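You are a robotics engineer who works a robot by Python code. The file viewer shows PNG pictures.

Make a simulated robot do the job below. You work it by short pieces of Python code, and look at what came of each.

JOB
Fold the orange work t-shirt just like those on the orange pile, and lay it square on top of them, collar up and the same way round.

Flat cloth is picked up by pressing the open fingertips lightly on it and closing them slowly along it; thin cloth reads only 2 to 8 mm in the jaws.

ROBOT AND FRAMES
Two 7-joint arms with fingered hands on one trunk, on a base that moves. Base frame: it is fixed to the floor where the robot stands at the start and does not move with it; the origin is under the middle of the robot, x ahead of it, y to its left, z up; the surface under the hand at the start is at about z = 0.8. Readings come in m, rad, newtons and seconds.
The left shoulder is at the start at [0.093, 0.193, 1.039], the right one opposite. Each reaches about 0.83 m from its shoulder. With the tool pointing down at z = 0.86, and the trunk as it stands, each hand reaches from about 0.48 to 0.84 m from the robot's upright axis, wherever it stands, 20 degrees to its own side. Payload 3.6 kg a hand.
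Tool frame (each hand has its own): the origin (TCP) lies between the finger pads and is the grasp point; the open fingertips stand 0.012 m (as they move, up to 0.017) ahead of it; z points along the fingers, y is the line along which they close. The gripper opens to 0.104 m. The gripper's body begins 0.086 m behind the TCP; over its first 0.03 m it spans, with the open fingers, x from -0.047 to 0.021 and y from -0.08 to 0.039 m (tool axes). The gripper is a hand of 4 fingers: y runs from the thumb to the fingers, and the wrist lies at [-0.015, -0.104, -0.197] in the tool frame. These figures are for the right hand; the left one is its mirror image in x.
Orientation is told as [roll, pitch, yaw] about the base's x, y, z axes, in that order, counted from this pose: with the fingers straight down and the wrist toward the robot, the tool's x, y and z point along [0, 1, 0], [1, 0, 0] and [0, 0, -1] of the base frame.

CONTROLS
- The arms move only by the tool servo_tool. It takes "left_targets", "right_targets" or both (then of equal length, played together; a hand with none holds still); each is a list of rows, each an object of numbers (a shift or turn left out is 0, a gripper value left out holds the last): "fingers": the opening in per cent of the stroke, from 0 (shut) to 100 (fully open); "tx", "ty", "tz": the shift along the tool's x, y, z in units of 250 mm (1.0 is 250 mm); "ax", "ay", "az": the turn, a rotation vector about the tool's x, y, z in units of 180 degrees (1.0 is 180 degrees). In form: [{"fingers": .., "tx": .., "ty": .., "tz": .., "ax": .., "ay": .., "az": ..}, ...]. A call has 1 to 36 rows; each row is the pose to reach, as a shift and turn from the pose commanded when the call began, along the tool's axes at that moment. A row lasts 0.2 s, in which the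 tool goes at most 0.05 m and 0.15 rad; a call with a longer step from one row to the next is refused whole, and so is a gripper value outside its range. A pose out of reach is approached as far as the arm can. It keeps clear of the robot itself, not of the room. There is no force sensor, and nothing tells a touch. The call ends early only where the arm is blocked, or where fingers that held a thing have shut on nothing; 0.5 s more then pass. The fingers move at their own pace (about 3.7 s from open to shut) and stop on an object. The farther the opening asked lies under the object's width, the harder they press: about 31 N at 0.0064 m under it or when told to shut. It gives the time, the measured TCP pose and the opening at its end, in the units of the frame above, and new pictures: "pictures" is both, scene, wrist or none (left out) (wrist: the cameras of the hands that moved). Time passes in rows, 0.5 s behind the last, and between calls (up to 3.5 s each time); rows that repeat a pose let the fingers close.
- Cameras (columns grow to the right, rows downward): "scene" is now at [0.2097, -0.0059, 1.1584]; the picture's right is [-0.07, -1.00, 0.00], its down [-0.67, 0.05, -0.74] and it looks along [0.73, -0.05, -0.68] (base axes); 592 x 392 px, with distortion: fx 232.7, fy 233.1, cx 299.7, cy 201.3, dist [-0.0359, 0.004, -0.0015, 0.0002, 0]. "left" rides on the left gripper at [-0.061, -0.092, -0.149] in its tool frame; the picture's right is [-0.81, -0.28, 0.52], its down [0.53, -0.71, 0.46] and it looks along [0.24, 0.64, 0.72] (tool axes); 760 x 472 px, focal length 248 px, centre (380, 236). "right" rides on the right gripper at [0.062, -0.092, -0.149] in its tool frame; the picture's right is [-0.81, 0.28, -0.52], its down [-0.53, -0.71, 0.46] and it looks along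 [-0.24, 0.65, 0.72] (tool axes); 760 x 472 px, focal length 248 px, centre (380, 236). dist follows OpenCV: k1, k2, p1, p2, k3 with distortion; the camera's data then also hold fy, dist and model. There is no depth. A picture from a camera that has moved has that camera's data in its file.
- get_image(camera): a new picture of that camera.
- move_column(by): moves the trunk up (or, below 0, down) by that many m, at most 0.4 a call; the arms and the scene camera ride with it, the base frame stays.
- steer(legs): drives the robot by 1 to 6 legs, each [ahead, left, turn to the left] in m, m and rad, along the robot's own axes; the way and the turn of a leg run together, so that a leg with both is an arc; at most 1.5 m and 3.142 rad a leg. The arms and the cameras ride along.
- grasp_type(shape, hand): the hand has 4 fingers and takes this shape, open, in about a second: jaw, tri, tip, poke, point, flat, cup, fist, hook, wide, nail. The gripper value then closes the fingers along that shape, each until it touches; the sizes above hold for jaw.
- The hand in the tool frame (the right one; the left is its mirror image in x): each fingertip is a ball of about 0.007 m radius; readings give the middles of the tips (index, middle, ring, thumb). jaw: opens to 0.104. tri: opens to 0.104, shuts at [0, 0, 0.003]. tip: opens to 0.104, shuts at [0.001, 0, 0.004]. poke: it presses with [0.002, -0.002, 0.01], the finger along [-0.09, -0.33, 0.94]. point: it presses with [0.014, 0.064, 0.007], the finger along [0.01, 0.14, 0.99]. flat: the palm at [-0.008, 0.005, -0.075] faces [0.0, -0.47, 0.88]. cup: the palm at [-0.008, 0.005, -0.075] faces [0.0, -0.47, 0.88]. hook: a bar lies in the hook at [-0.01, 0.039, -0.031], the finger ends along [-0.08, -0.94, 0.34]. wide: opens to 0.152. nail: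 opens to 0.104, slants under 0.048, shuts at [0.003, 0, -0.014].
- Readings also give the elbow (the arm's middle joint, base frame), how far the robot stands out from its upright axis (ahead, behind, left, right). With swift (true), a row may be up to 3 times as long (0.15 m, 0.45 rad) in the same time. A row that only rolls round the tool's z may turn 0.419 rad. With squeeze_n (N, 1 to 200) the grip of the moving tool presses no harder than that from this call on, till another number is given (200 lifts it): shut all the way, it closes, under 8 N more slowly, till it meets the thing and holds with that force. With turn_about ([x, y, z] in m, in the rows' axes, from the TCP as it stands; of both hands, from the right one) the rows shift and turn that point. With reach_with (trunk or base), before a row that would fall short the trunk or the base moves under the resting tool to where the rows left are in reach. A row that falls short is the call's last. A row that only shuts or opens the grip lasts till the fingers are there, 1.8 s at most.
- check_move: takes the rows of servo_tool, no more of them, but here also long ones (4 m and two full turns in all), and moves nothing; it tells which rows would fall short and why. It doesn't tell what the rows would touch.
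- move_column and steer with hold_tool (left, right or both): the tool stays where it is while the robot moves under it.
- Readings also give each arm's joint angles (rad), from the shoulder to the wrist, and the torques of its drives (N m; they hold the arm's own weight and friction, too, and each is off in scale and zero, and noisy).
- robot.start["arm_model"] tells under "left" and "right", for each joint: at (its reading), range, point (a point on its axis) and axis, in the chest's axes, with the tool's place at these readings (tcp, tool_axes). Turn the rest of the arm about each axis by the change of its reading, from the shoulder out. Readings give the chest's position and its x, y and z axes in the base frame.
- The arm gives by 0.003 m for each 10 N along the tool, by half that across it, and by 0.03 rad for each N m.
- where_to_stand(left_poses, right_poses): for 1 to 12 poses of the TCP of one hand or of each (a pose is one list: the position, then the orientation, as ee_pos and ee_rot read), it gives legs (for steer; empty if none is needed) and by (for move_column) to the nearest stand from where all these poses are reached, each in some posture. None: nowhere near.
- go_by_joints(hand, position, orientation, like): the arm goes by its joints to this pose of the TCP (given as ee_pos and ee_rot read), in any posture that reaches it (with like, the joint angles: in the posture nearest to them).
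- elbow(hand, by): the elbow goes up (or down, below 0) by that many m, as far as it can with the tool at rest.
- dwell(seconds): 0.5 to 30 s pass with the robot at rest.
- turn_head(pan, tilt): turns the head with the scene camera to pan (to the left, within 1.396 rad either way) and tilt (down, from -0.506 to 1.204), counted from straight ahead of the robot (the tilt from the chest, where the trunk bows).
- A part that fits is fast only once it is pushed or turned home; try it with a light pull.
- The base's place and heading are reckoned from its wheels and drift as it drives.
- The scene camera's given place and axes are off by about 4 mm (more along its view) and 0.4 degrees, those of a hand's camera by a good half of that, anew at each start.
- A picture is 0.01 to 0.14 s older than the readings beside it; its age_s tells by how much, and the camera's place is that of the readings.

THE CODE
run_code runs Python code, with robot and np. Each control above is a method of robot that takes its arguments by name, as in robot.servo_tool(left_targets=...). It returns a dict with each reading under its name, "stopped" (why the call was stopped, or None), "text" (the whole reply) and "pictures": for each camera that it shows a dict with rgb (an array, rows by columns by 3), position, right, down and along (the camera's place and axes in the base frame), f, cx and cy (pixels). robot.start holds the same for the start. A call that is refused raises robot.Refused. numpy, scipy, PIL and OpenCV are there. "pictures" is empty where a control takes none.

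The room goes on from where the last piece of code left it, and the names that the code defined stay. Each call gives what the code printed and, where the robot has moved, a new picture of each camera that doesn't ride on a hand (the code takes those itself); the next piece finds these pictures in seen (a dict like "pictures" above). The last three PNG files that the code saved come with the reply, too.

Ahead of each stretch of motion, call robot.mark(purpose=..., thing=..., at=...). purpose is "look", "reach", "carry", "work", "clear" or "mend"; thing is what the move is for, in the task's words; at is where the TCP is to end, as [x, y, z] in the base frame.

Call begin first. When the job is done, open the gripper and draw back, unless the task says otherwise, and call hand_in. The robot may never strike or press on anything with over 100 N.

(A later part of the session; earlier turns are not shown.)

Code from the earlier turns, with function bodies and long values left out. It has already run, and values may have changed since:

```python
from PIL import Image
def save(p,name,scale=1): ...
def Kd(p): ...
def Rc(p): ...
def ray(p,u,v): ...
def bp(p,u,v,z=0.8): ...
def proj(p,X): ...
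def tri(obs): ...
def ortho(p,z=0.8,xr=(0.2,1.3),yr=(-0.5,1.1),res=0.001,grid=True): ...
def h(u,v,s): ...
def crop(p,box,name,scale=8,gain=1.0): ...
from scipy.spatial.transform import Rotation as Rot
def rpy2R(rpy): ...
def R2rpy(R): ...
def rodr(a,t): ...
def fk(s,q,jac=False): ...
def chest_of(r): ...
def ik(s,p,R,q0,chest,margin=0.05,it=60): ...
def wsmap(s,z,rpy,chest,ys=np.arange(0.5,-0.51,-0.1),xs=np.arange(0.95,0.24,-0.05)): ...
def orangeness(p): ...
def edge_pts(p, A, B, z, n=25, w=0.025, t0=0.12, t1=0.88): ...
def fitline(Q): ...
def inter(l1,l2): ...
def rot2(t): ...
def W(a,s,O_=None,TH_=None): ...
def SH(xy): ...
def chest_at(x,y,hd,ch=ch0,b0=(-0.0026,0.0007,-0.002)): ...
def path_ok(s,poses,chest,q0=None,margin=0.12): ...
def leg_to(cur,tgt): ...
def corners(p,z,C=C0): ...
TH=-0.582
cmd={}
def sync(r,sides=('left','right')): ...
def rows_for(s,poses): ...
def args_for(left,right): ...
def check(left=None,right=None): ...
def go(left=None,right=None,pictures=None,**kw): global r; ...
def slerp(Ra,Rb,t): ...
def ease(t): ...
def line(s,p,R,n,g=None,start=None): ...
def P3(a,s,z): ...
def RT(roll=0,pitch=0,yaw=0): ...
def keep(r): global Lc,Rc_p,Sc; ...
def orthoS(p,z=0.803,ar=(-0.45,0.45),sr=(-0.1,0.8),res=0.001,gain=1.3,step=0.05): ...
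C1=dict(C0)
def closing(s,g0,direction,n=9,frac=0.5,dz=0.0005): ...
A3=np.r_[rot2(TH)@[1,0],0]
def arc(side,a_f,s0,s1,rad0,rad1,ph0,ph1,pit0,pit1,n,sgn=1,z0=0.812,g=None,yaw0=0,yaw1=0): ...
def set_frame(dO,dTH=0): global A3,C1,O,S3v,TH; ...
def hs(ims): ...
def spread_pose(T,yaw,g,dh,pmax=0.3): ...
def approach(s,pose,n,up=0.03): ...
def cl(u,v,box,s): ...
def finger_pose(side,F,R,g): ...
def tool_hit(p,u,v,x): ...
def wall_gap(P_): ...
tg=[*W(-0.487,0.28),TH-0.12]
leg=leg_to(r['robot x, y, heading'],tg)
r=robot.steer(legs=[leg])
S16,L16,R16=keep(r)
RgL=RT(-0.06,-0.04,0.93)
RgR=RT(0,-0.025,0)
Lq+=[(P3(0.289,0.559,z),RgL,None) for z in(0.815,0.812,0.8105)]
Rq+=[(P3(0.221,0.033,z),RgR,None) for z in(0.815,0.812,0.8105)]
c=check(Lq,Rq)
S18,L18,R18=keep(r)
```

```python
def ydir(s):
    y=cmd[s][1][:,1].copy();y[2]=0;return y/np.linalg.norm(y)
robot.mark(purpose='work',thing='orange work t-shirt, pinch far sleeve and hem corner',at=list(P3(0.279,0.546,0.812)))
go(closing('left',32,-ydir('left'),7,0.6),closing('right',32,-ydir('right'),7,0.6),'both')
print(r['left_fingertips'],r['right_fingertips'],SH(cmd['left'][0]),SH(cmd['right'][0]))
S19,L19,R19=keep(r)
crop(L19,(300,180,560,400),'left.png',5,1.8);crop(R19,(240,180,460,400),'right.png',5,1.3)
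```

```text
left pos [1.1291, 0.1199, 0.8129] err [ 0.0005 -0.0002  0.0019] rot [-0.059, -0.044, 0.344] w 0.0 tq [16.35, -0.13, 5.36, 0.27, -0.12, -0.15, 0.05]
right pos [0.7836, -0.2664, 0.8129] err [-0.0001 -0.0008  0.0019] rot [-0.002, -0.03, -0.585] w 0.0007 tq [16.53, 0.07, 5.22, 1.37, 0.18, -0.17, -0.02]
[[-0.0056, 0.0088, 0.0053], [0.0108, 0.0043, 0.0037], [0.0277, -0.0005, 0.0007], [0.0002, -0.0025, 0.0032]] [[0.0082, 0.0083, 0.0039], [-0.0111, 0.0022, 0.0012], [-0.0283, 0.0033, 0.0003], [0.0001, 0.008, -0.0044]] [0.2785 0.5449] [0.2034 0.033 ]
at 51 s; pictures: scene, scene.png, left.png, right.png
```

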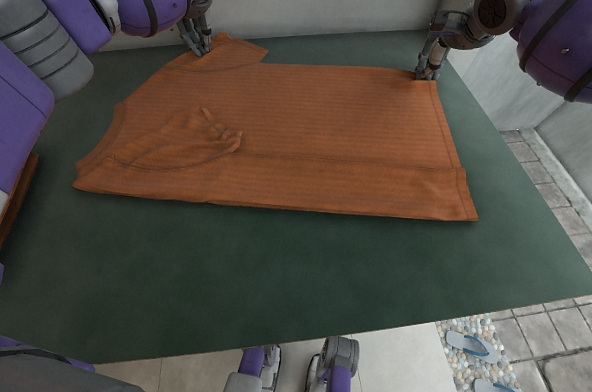

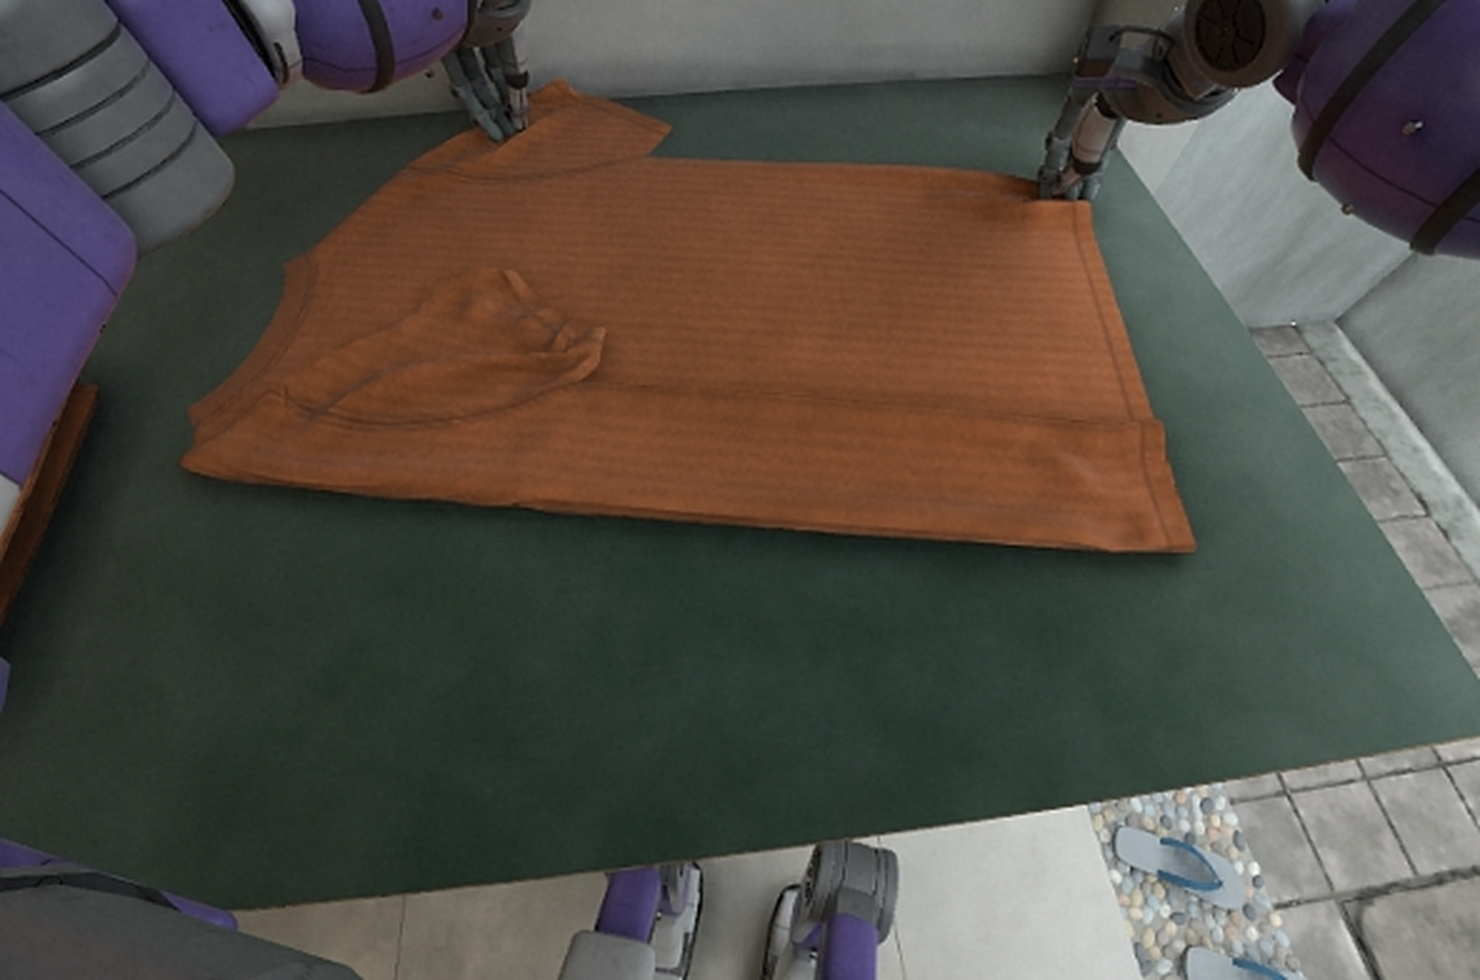

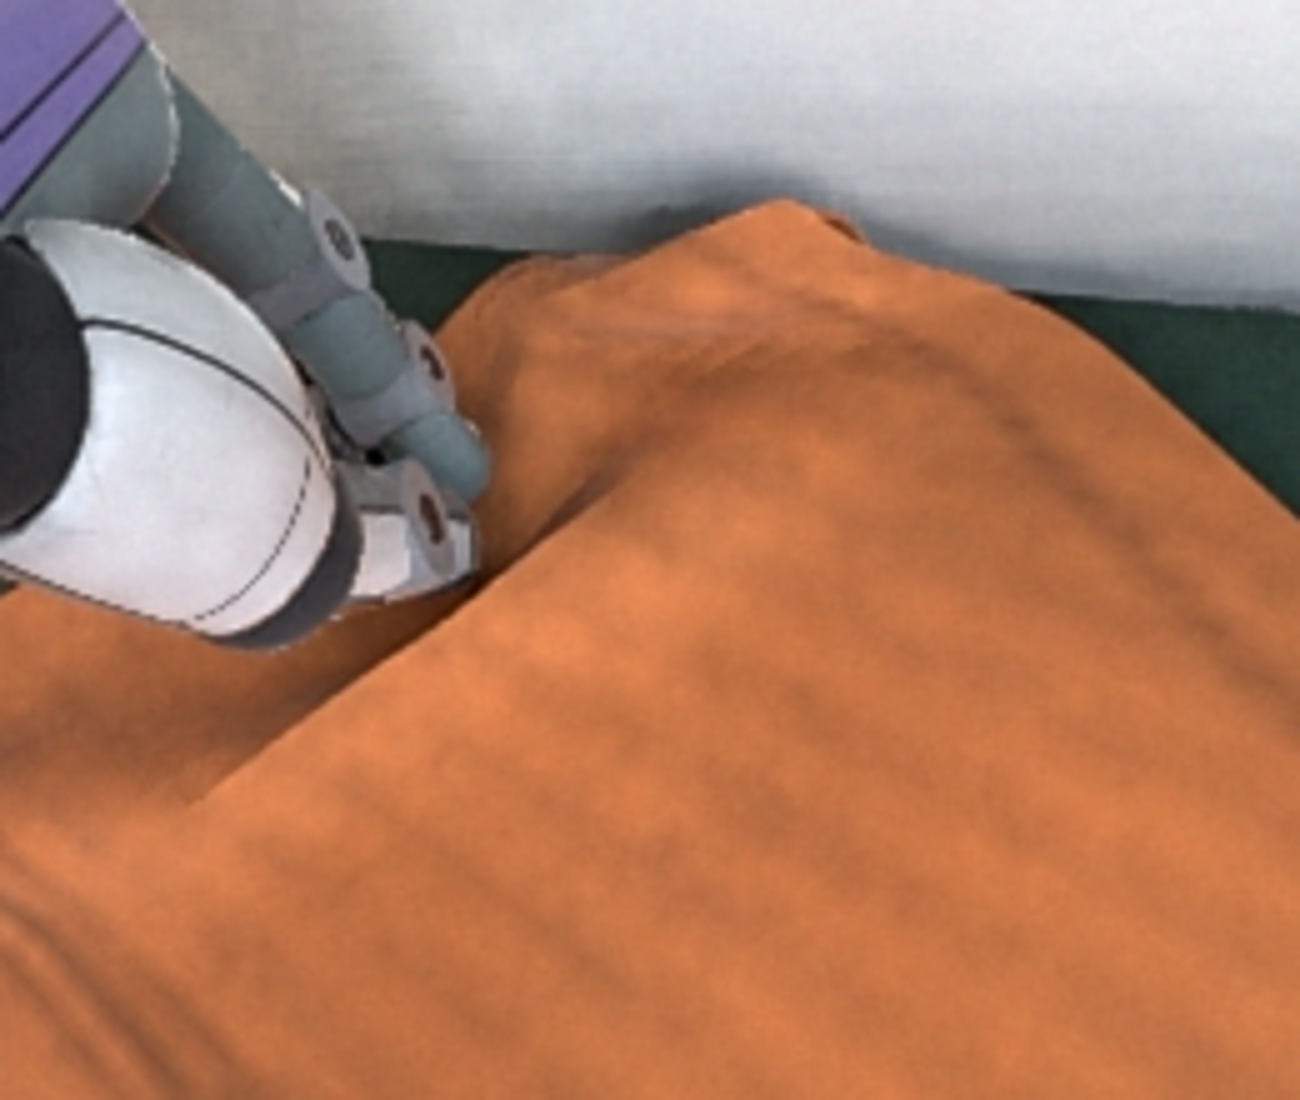

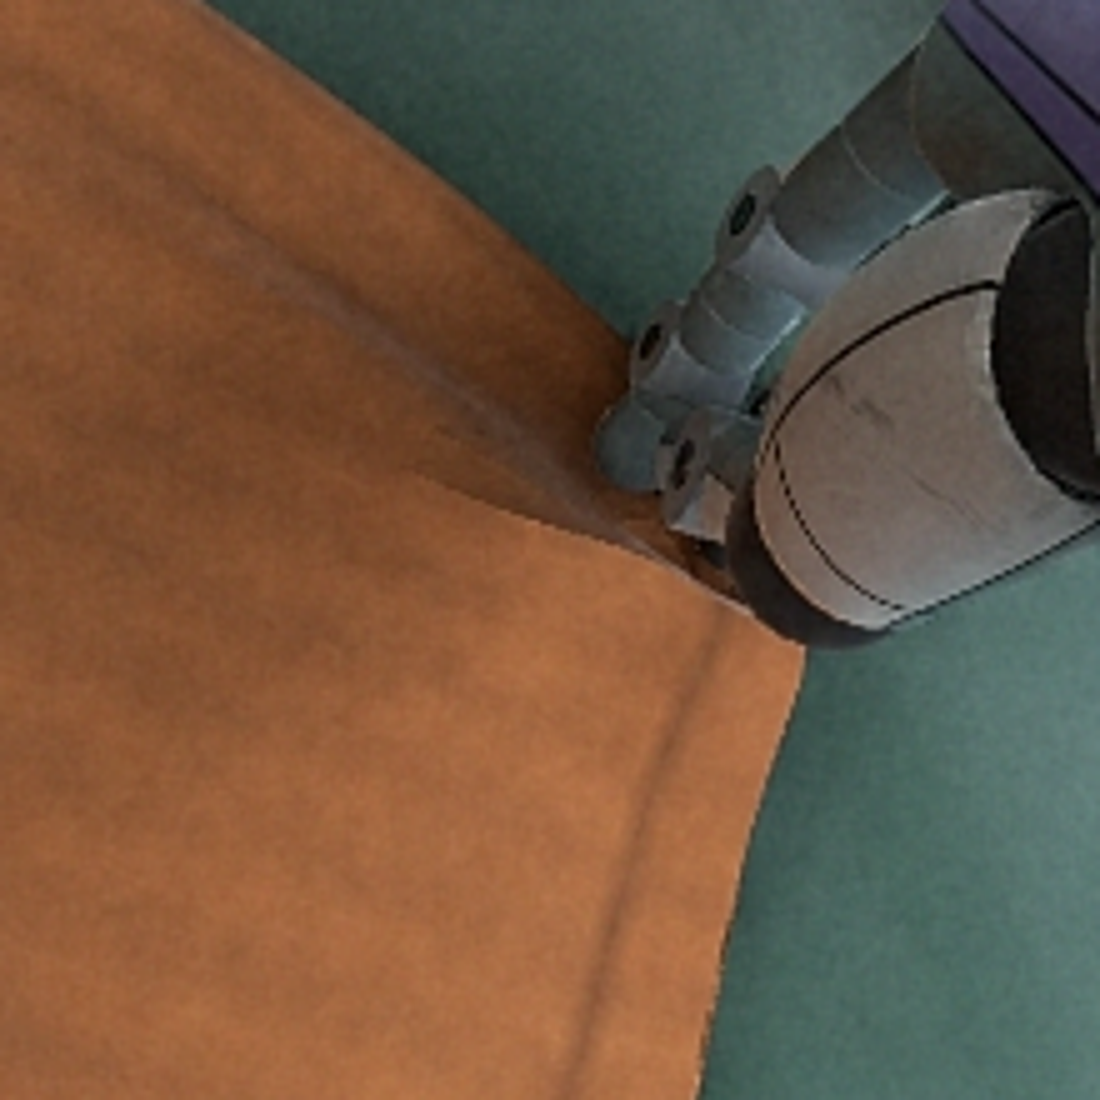

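```python
Lq=line('left',cmd['left'][0]+[0,0,0.024]-0.004*ydir('left'),cmd['left'][1],3);Rq=line('right',cmd['right'][0]+[0,0,0.024]-0.004*ydir('right'),cmd['right'][1],3)
go(Lq,Rq,'both')
print(r['left_fingertips'],r['right_fingertips'],SH(cmd['left'][0]),SH(cmd['right'][0]))
S20,L20,R20=keep(r)
crop(L20,(300,180,560,400),'left.png',5,1.8);crop(R20,(240,180,460,400),'right.png',5,1.3)
```

```text
STOPPED stopped in row 2 (left hand): the held thing left the tool; the commanded pose is now the measured one
time: 53.5
left_ee_pos: [1.1271, 0.1201, 0.8229]
left_ee_rot: [-0.059, -0.042, 0.346]
left_grip_width: 0.0
left_shape: jaw
left_fingertips: [[-0.0072, 0.0029, 0.0042], [0.011, 0.0001, 0.0042], [0.0274, 0.0001, 0.001], [0.0012, 0.0068, 0.0009]]
left_joint angles: [2.098, 0.59, -1.449, 0.951, 0.791, -1.424, 1.471]
left_joint torques: [17.94, -0.73, 5.55, 0.13, -0.54, 0.1, 0.07]
left_elbow: [0.846, 0.344, 1.016]
right_ee_pos: [0.7816, -0.2642, 0.8227]
right_ee_rot: [0.0, -0.026, -0.583]
right_grip_width: 0.0
right_shape: jaw
right_fingertips: [[0.0082, 0.0083, 0.0039], [-0.0094, 0.0024, 0.0007], [-0.0277, 0.0007, 0.0002], [0.0013, 0.0084, -0.0036]]
right_joint angles: [2.089, 0.618, -1.461, 1.304, -2.063, 1.035, -2.475]
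right_joint torques: [19.52, 1.11, 6.15, 0.77, -0.11, -0.37, -0.04]
right_elbow: [0.395, -0.181, 1.013]
left joints allow a turn about the tool's z of: [1.745, -0.349]
right joints allow a turn about the tool's z of: [1.571, -0.349]
trunk travel left (down, up): [-0.267, 0.269]
robot x, y, heading: [0.342, 0.3146, -0.701]
stands out: [0.76, 0.29, 0.41, 0.42]
chest position: [0.4028, 0.2711, 1.051]
chest axes: [[0.6176, -0.5246, -0.586], [0.6474, 0.7621, 0.0], [0.4466, -0.3794, 0.8103]]
head pan, tilt: [0.199, 1.08]
stopped in row 2 (left hand): the held thing left the tool; the commanded pose is now the measured one
left pos [1.1271, 0.1201, 0.8229] err [ 0.0023  0.0013 -0.0121] rot [-0.059, -0.042, 0.346] w 0.0 tq [17.94, -0.73, 5.55, 0.13, -0.54, 0.1, 0.07]
right pos [0.7816, -0.2642, 0.8227] err [ 0.0012 -0.0009 -0.0123] rot [0.0, -0.026, -0.583] w 0.0 tq [19.52, 1.11, 6.15, 0.77, -0.11, -0.37, -0.04]
[[-0.0072, 0.0029, 0.0042], [0.011, 0.0001, 0.0042], [0.0274, 0.0001, 0.001], [0.0012, 0.0068, 0.0009]] [[0.0082, 0.0083, 0.0039], [-0.0094, 0.0024, 0.0007], [-0.0277, 0.0007, 0.0002], [0.0013, 0.0084, -0.0036]] [0.2773 0.5441] [0.2009 0.033 ]
at 53 s; pictures: scene, scene.png, left.png, right.png
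```

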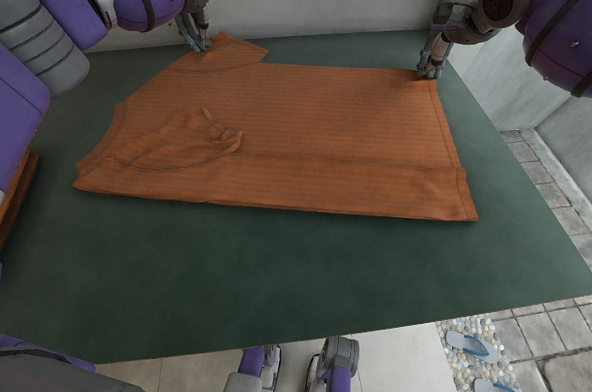

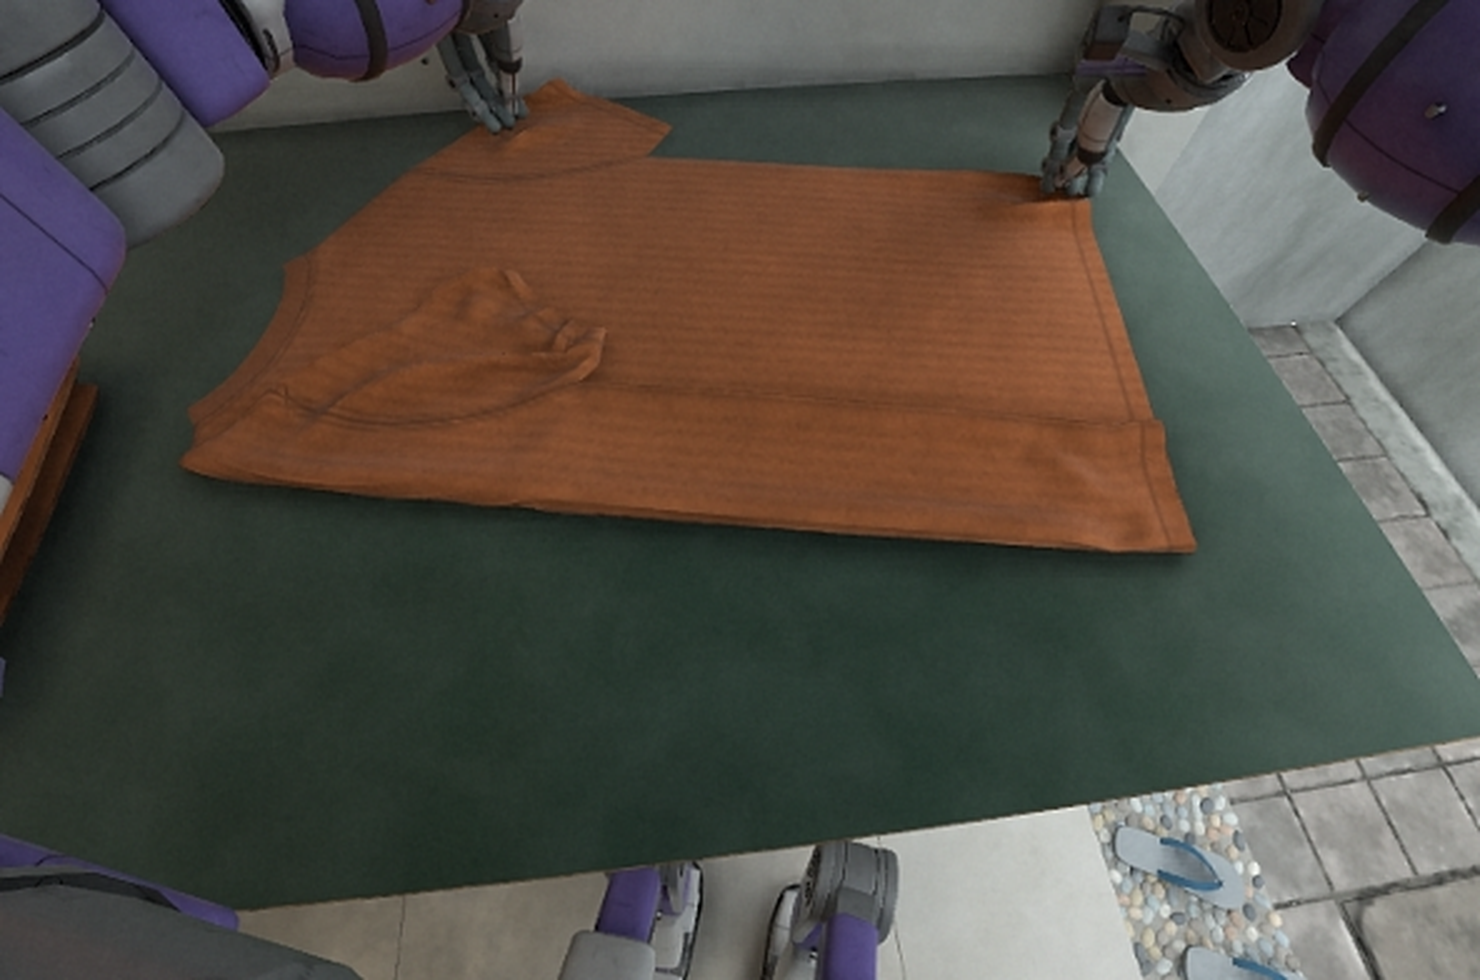

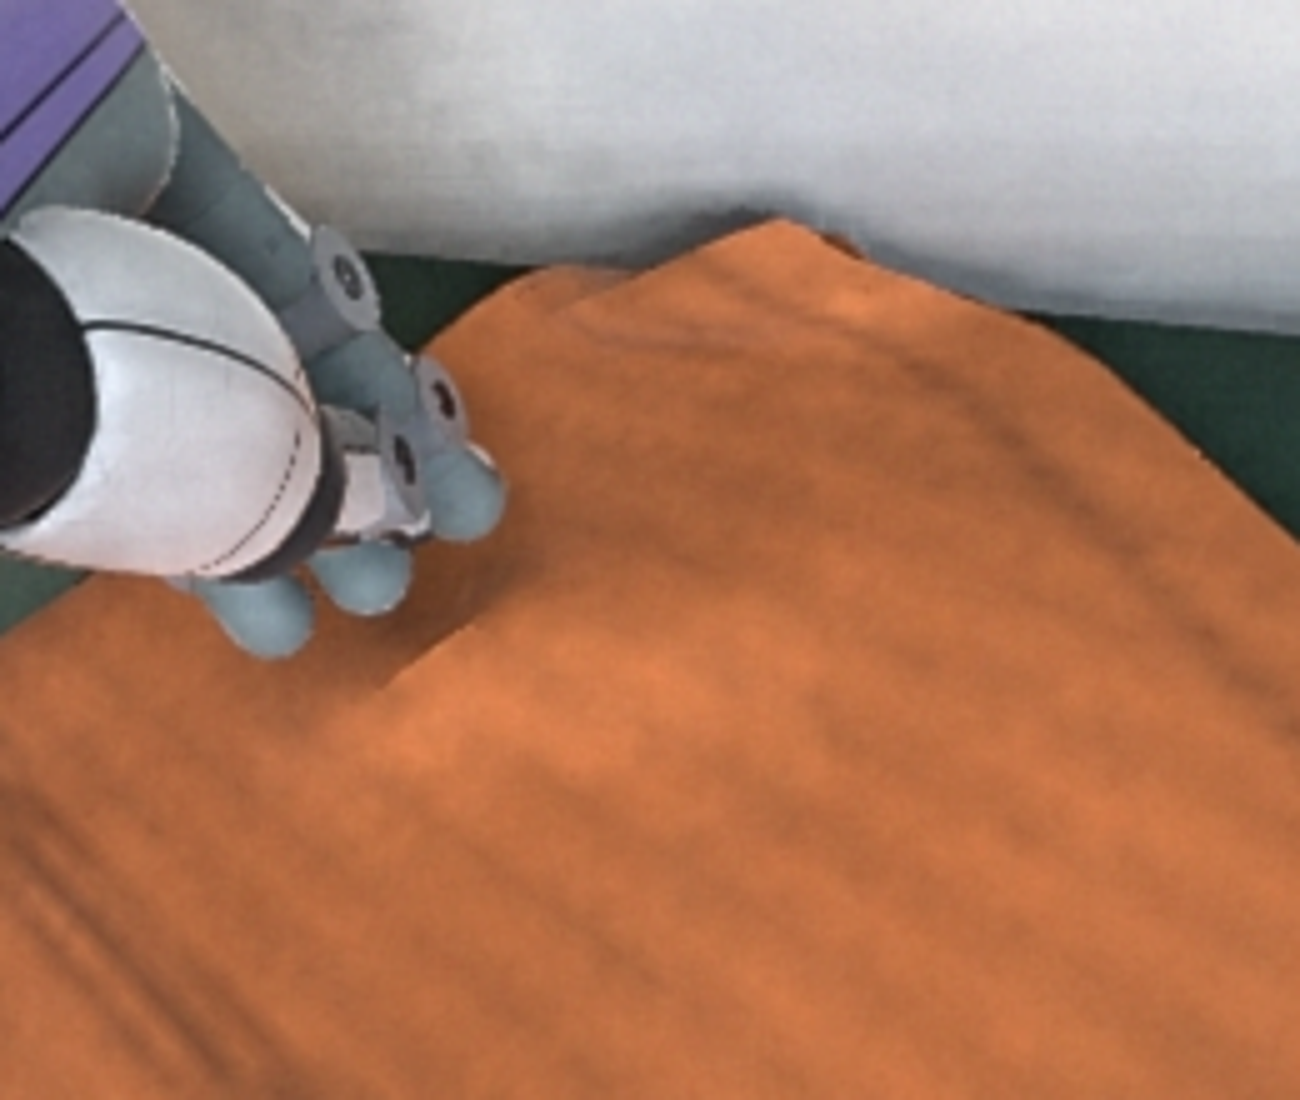

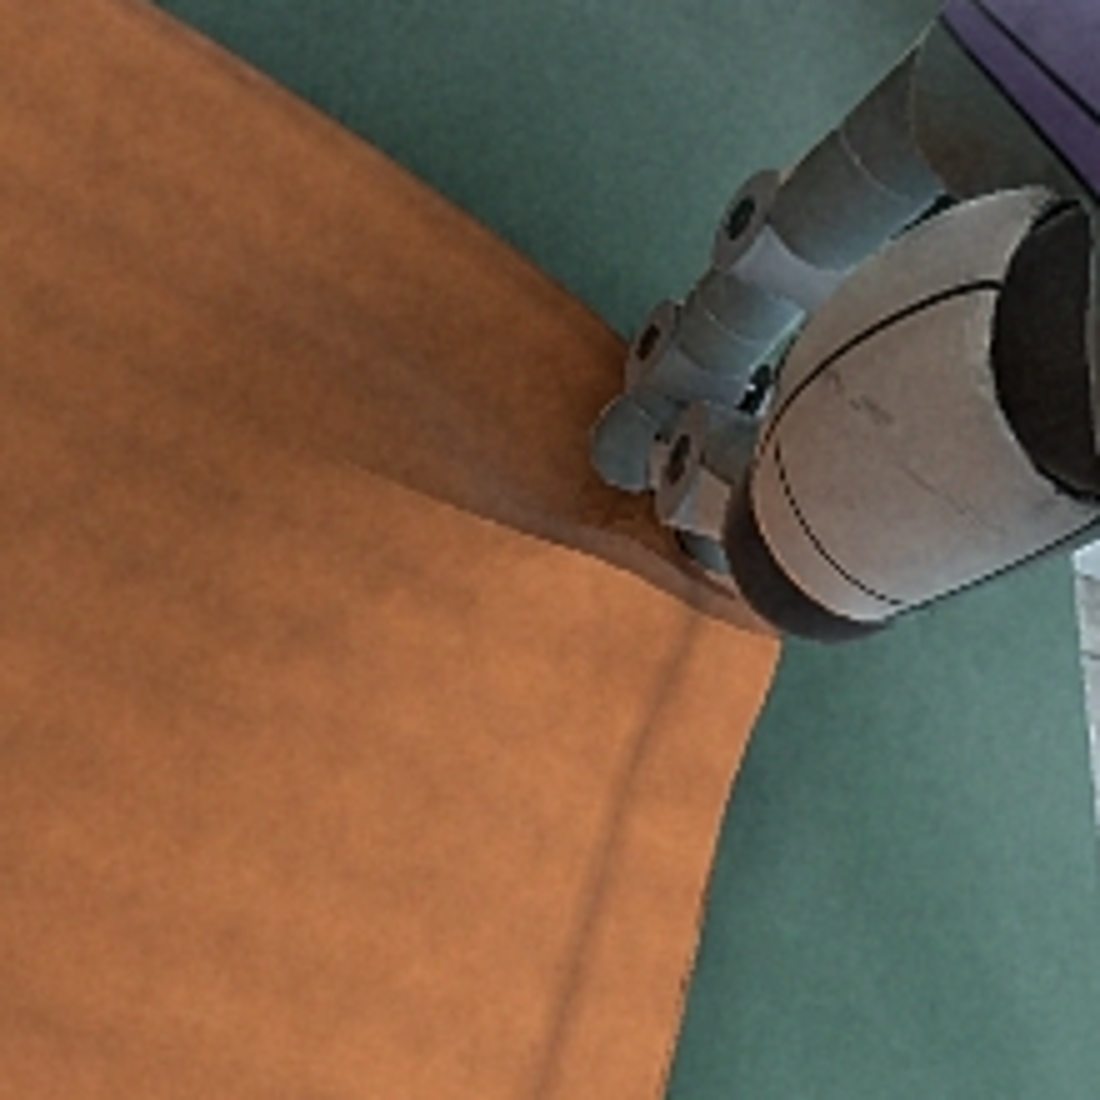

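```python
Image.fromarray(hs([orthoS(L20,z=0.805,ar=(0.18,0.38),sr=(0.42,0.68),res=0.0003,gain=1.7,step=0.02),orthoS(R20,z=0.805,ar=(0.10,0.30),sr=(-0.04,0.2),res=0.0003,step=0.02)])).save('o_s.png')
crop(S20,(160,20,280,80),'c1.png',10,1.5);crop(S20,(370,45,470,105),'c2.png',10,1.5)
```

```text
at 53 s; pictures: o_s.png, c1.png, c2.png
```

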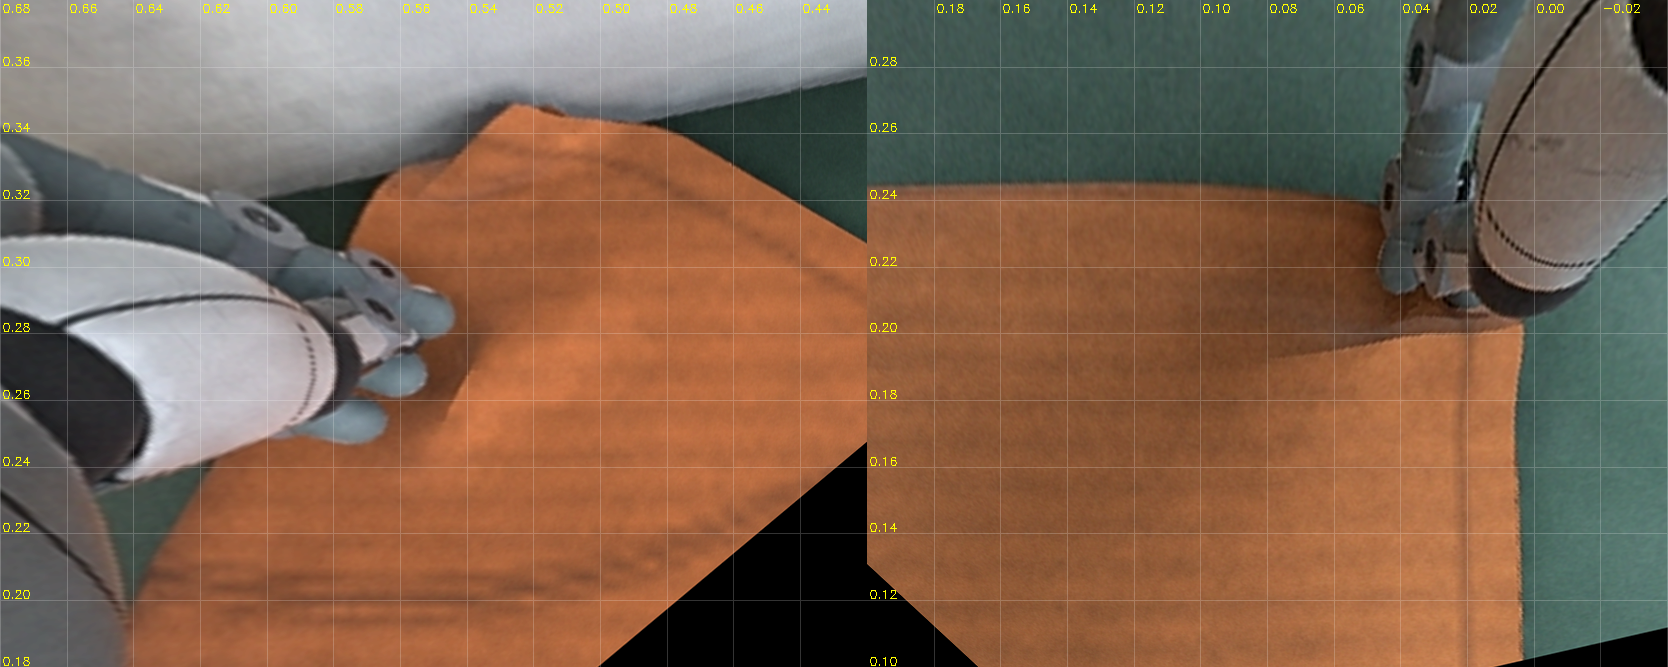

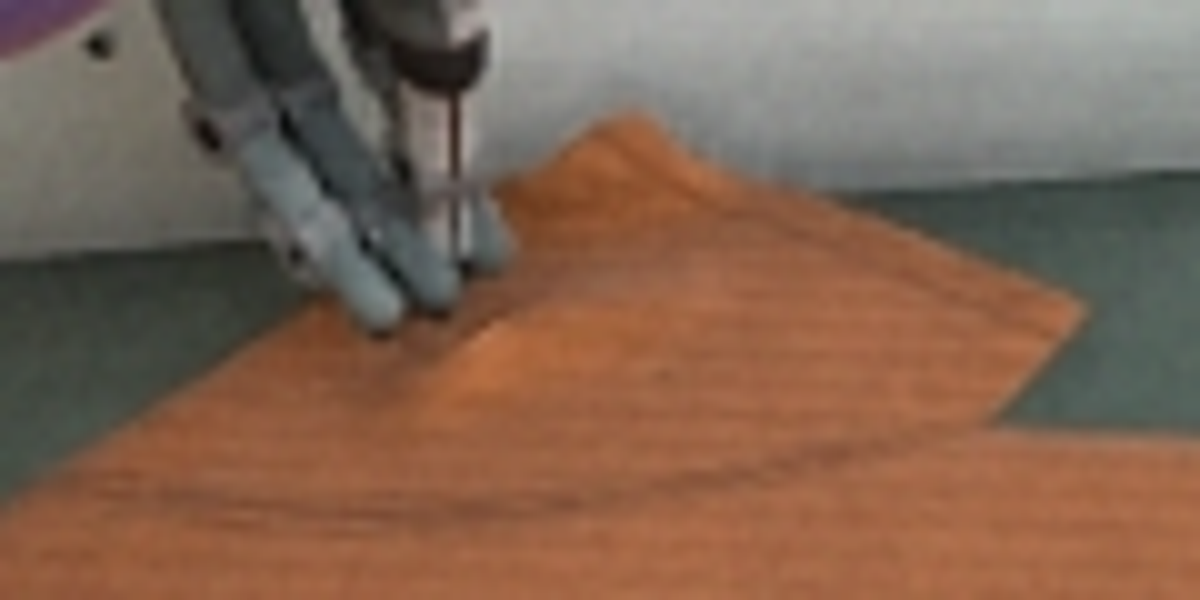

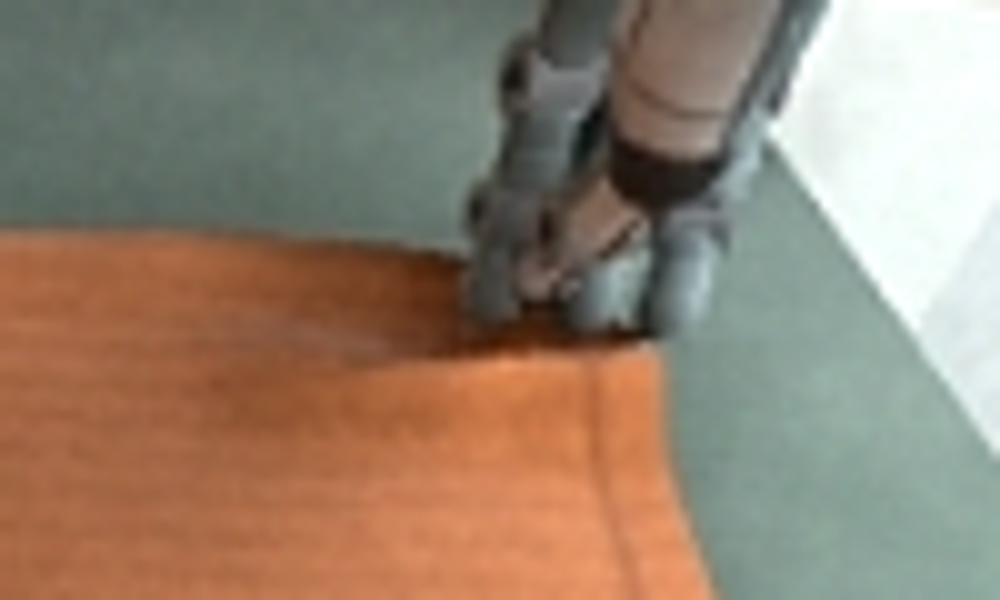

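```python
robot.mark(purpose='mend',thing='orange work t-shirt, pinch far sleeve and hem corner again',at=list(P3(0.281,0.548,0.812)))
RgL=RT(-0.05,-0.04,0.93);RgR=RT(0,-0.04,0)
pl=np.array([0.2815,0.5475]);pr=np.array([0.199,0.036])
zs=[0.830,0.834,0.835,0.835,0.835,0.834,0.833,0.831,0.828,0.822,0.815,0.811,0.809]
gs=[6,12,18,24,30,36,42,46,46,46,46,46,46]
a0l=SH(cmd['left'][0]);a0r=SH(cmd['right'][0])
Lq=[];Rq=[]
for i,(z,g) in enumerate(zip(zs,gs)):
    t=min(1,(i+1)/8)
    Lq.append((P3(*(a0l+(pl-a0l)*t),z),slerp(cmd['left'][1],RgL,t),g));Rq.append((P3(*(a0r+(pr-a0r)*t),z),slerp(cmd['right'][1],RgR,t),g))
go(Lq,Rq,'both')
print(r['left_fingertips'],r['right_fingertips'])
S21,L21,R21=keep(r)
crop(L21,(300,180,560,400),'left.png',5,1.8);crop(R21,(240,180,460,400),'right.png',5,1.3)
```

```text
left pos [1.1319, 0.1205, 0.813] err [-0.0006 -0.0001  0.004 ] rot [-0.054, -0.038, 0.346] w 0.0477 tq [14.23, -0.1, 3.56, 0.61, -0.22, -0.22, 0.03]
right pos [0.7813, -0.26, 0.8138] err [-0.0004  0.0006  0.0048] rot [0.002, -0.035, -0.585] w 0.0477 tq [14.8, 0.07, 3.97, 0.34, 0.08, 0.01, -0.16]
[[-0.0068, 0.0305, 0.0046], [0.0109, 0.0306, 0.0038], [0.0279, 0.0311, 0.0007], [0.0003, -0.0325, 0.0031]] [[0.0058, 0.03, 0.0034], [-0.0111, 0.0301, 0.0038], [-0.028, 0.0311, -0.0002], [0.0, -0.0323, 0.0024]]
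at 57 s; pictures: scene, scene.png, left.png, right.png
```

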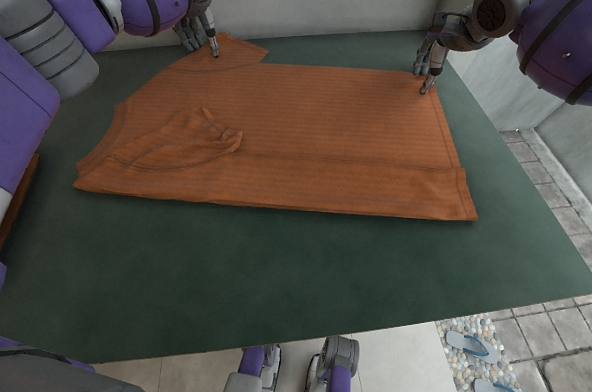

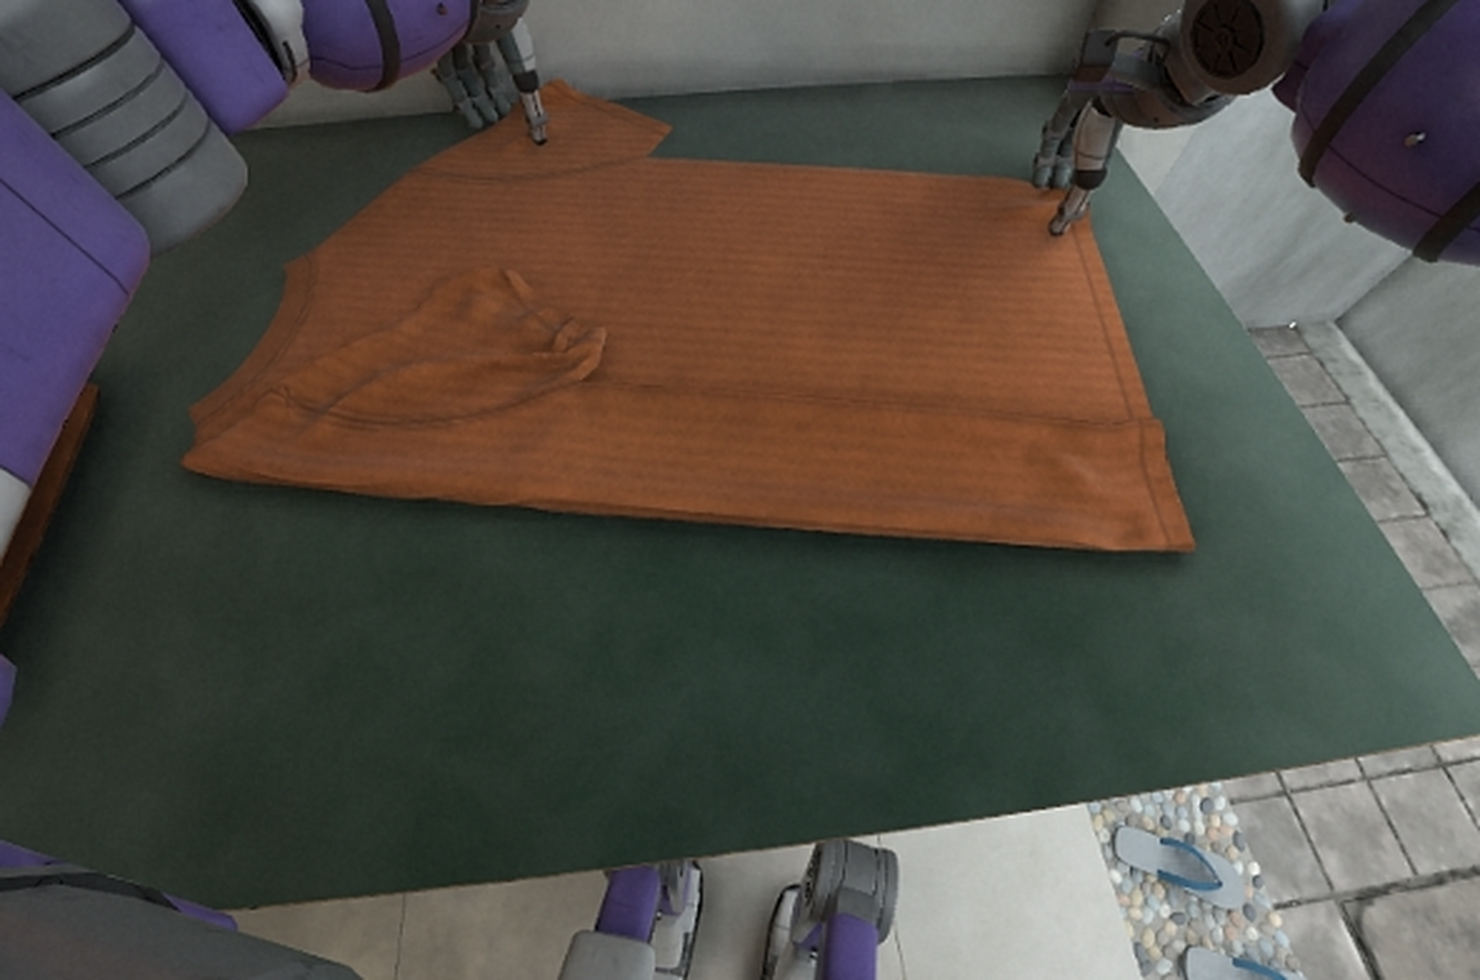

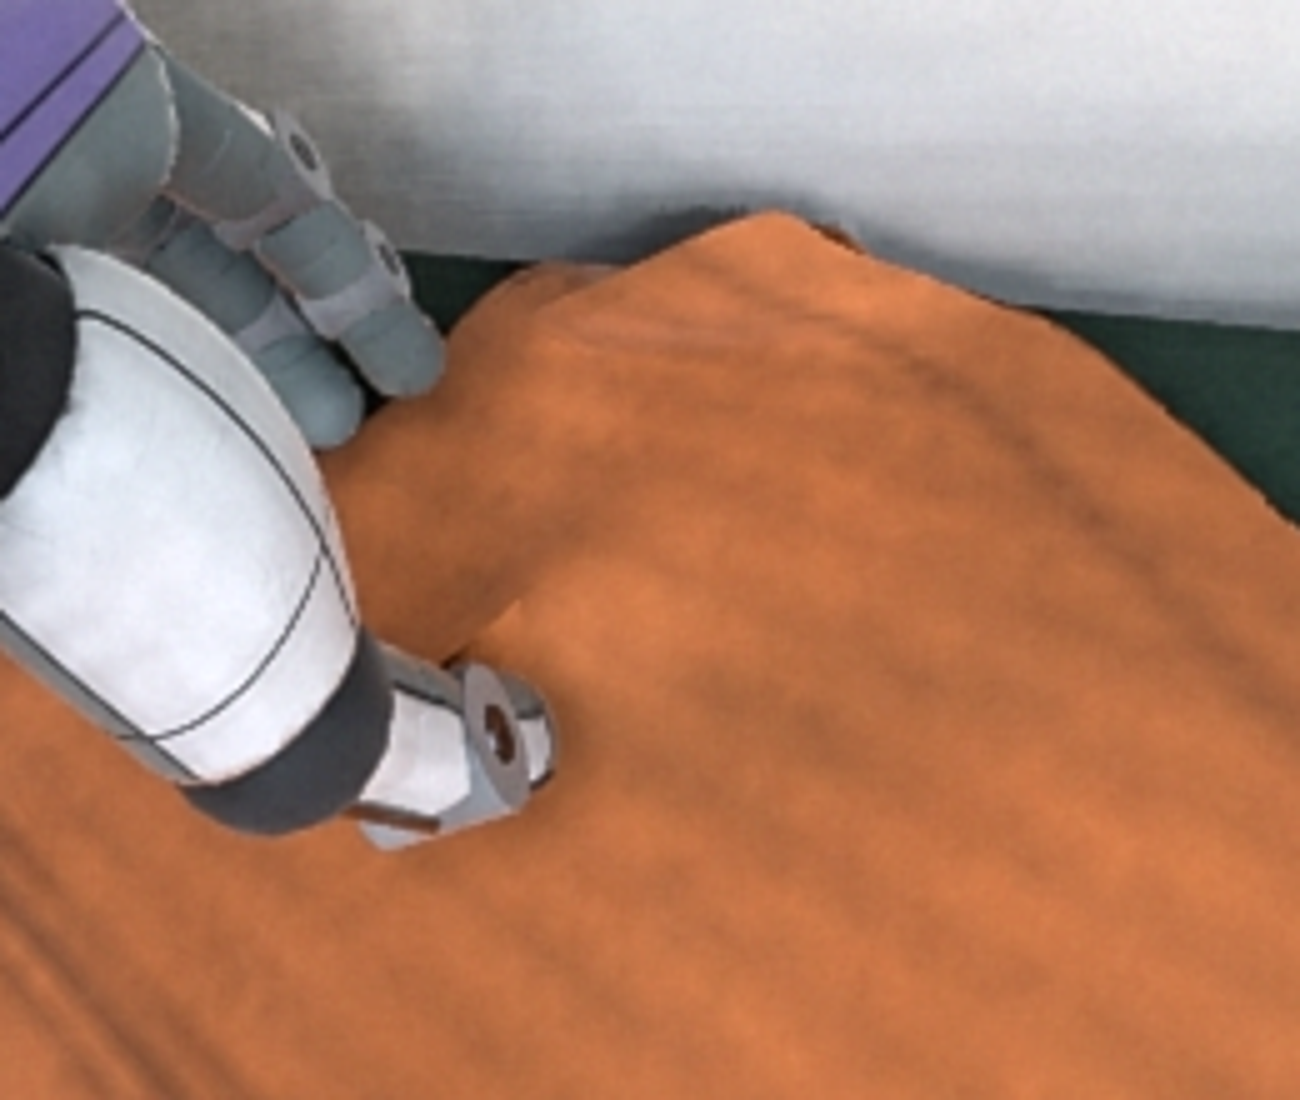

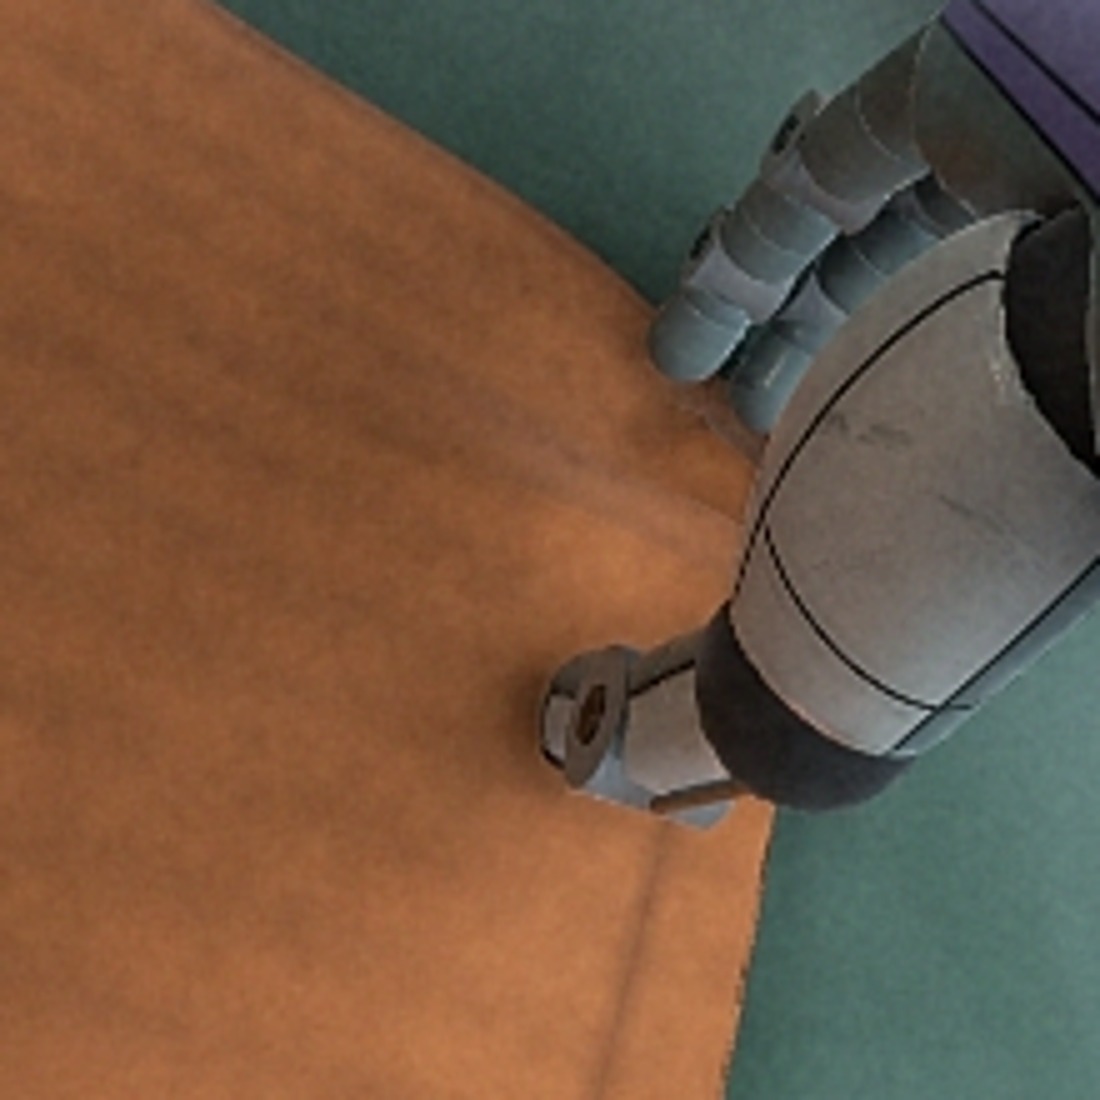

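```python
def closing2(s,g0,g1,n,shift_dir,frac,dpit):
    p0,R=cmd[s];out=[]
    for i in range(1,n+1):
        g=g0+(g1-g0)*i/n
        sh=(g0-max(g,4))*0.00104*frac
        # turn about tool x; sign chosen so that the thumb (-y) goes down
        Rn=R@Rot.from_rotvec([-dpit*(i/n)**1.5,0,0]).as_matrix()
        out.append((p0+np.array(shift_dir)*sh,Rn,g))
    return out
t=closing2('right',46,22,5,-ydir('right'),0.45,0.025);print(R2rpy(t[-1][1]))
go(closing2('left',46,22,5,-ydir('left'),0.45,0.025),t,'both')
print(r['left_fingertips'],r['right_fingertips'])
S22,L22,R22=keep(r)
crop(L22,(300,180,560,400),'left.png',5,1.8);crop(R22,(240,180,460,400),'right.png',5,1.3)
```

```text
[ 0.    -0.065 -0.584]
left pos [1.1221, 0.117, 0.8101] err [0.0001 0.0002 0.0011] rot [-0.052, -0.07, 0.346] w 0.0166 tq [15.92, -0.54, 4.92, 0.69, 0.1, -0.01, 0.09]
right pos [0.7741, -0.2543, 0.8115] err [0.0018 0.0001 0.0025] rot [0.005, -0.075, -0.581] w 0.0148 tq [15.06, 1.37, 4.65, 1.07, 0.18, 0.14, -0.14]
[[-0.0053, 0.011, 0.0014], [0.0106, 0.0137, 0.002], [0.0278, 0.0124, -0.0002], [-0.001, -0.0036, -0.0008]] [[0.0051, 0.0124, 0.0028], [-0.0109, 0.0131, 0.0031], [-0.0283, 0.0101, 0.0002], [0.0018, -0.004, -0.0006]]
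at 58 s; pictures: scene, scene.png, left.png, right.png
```

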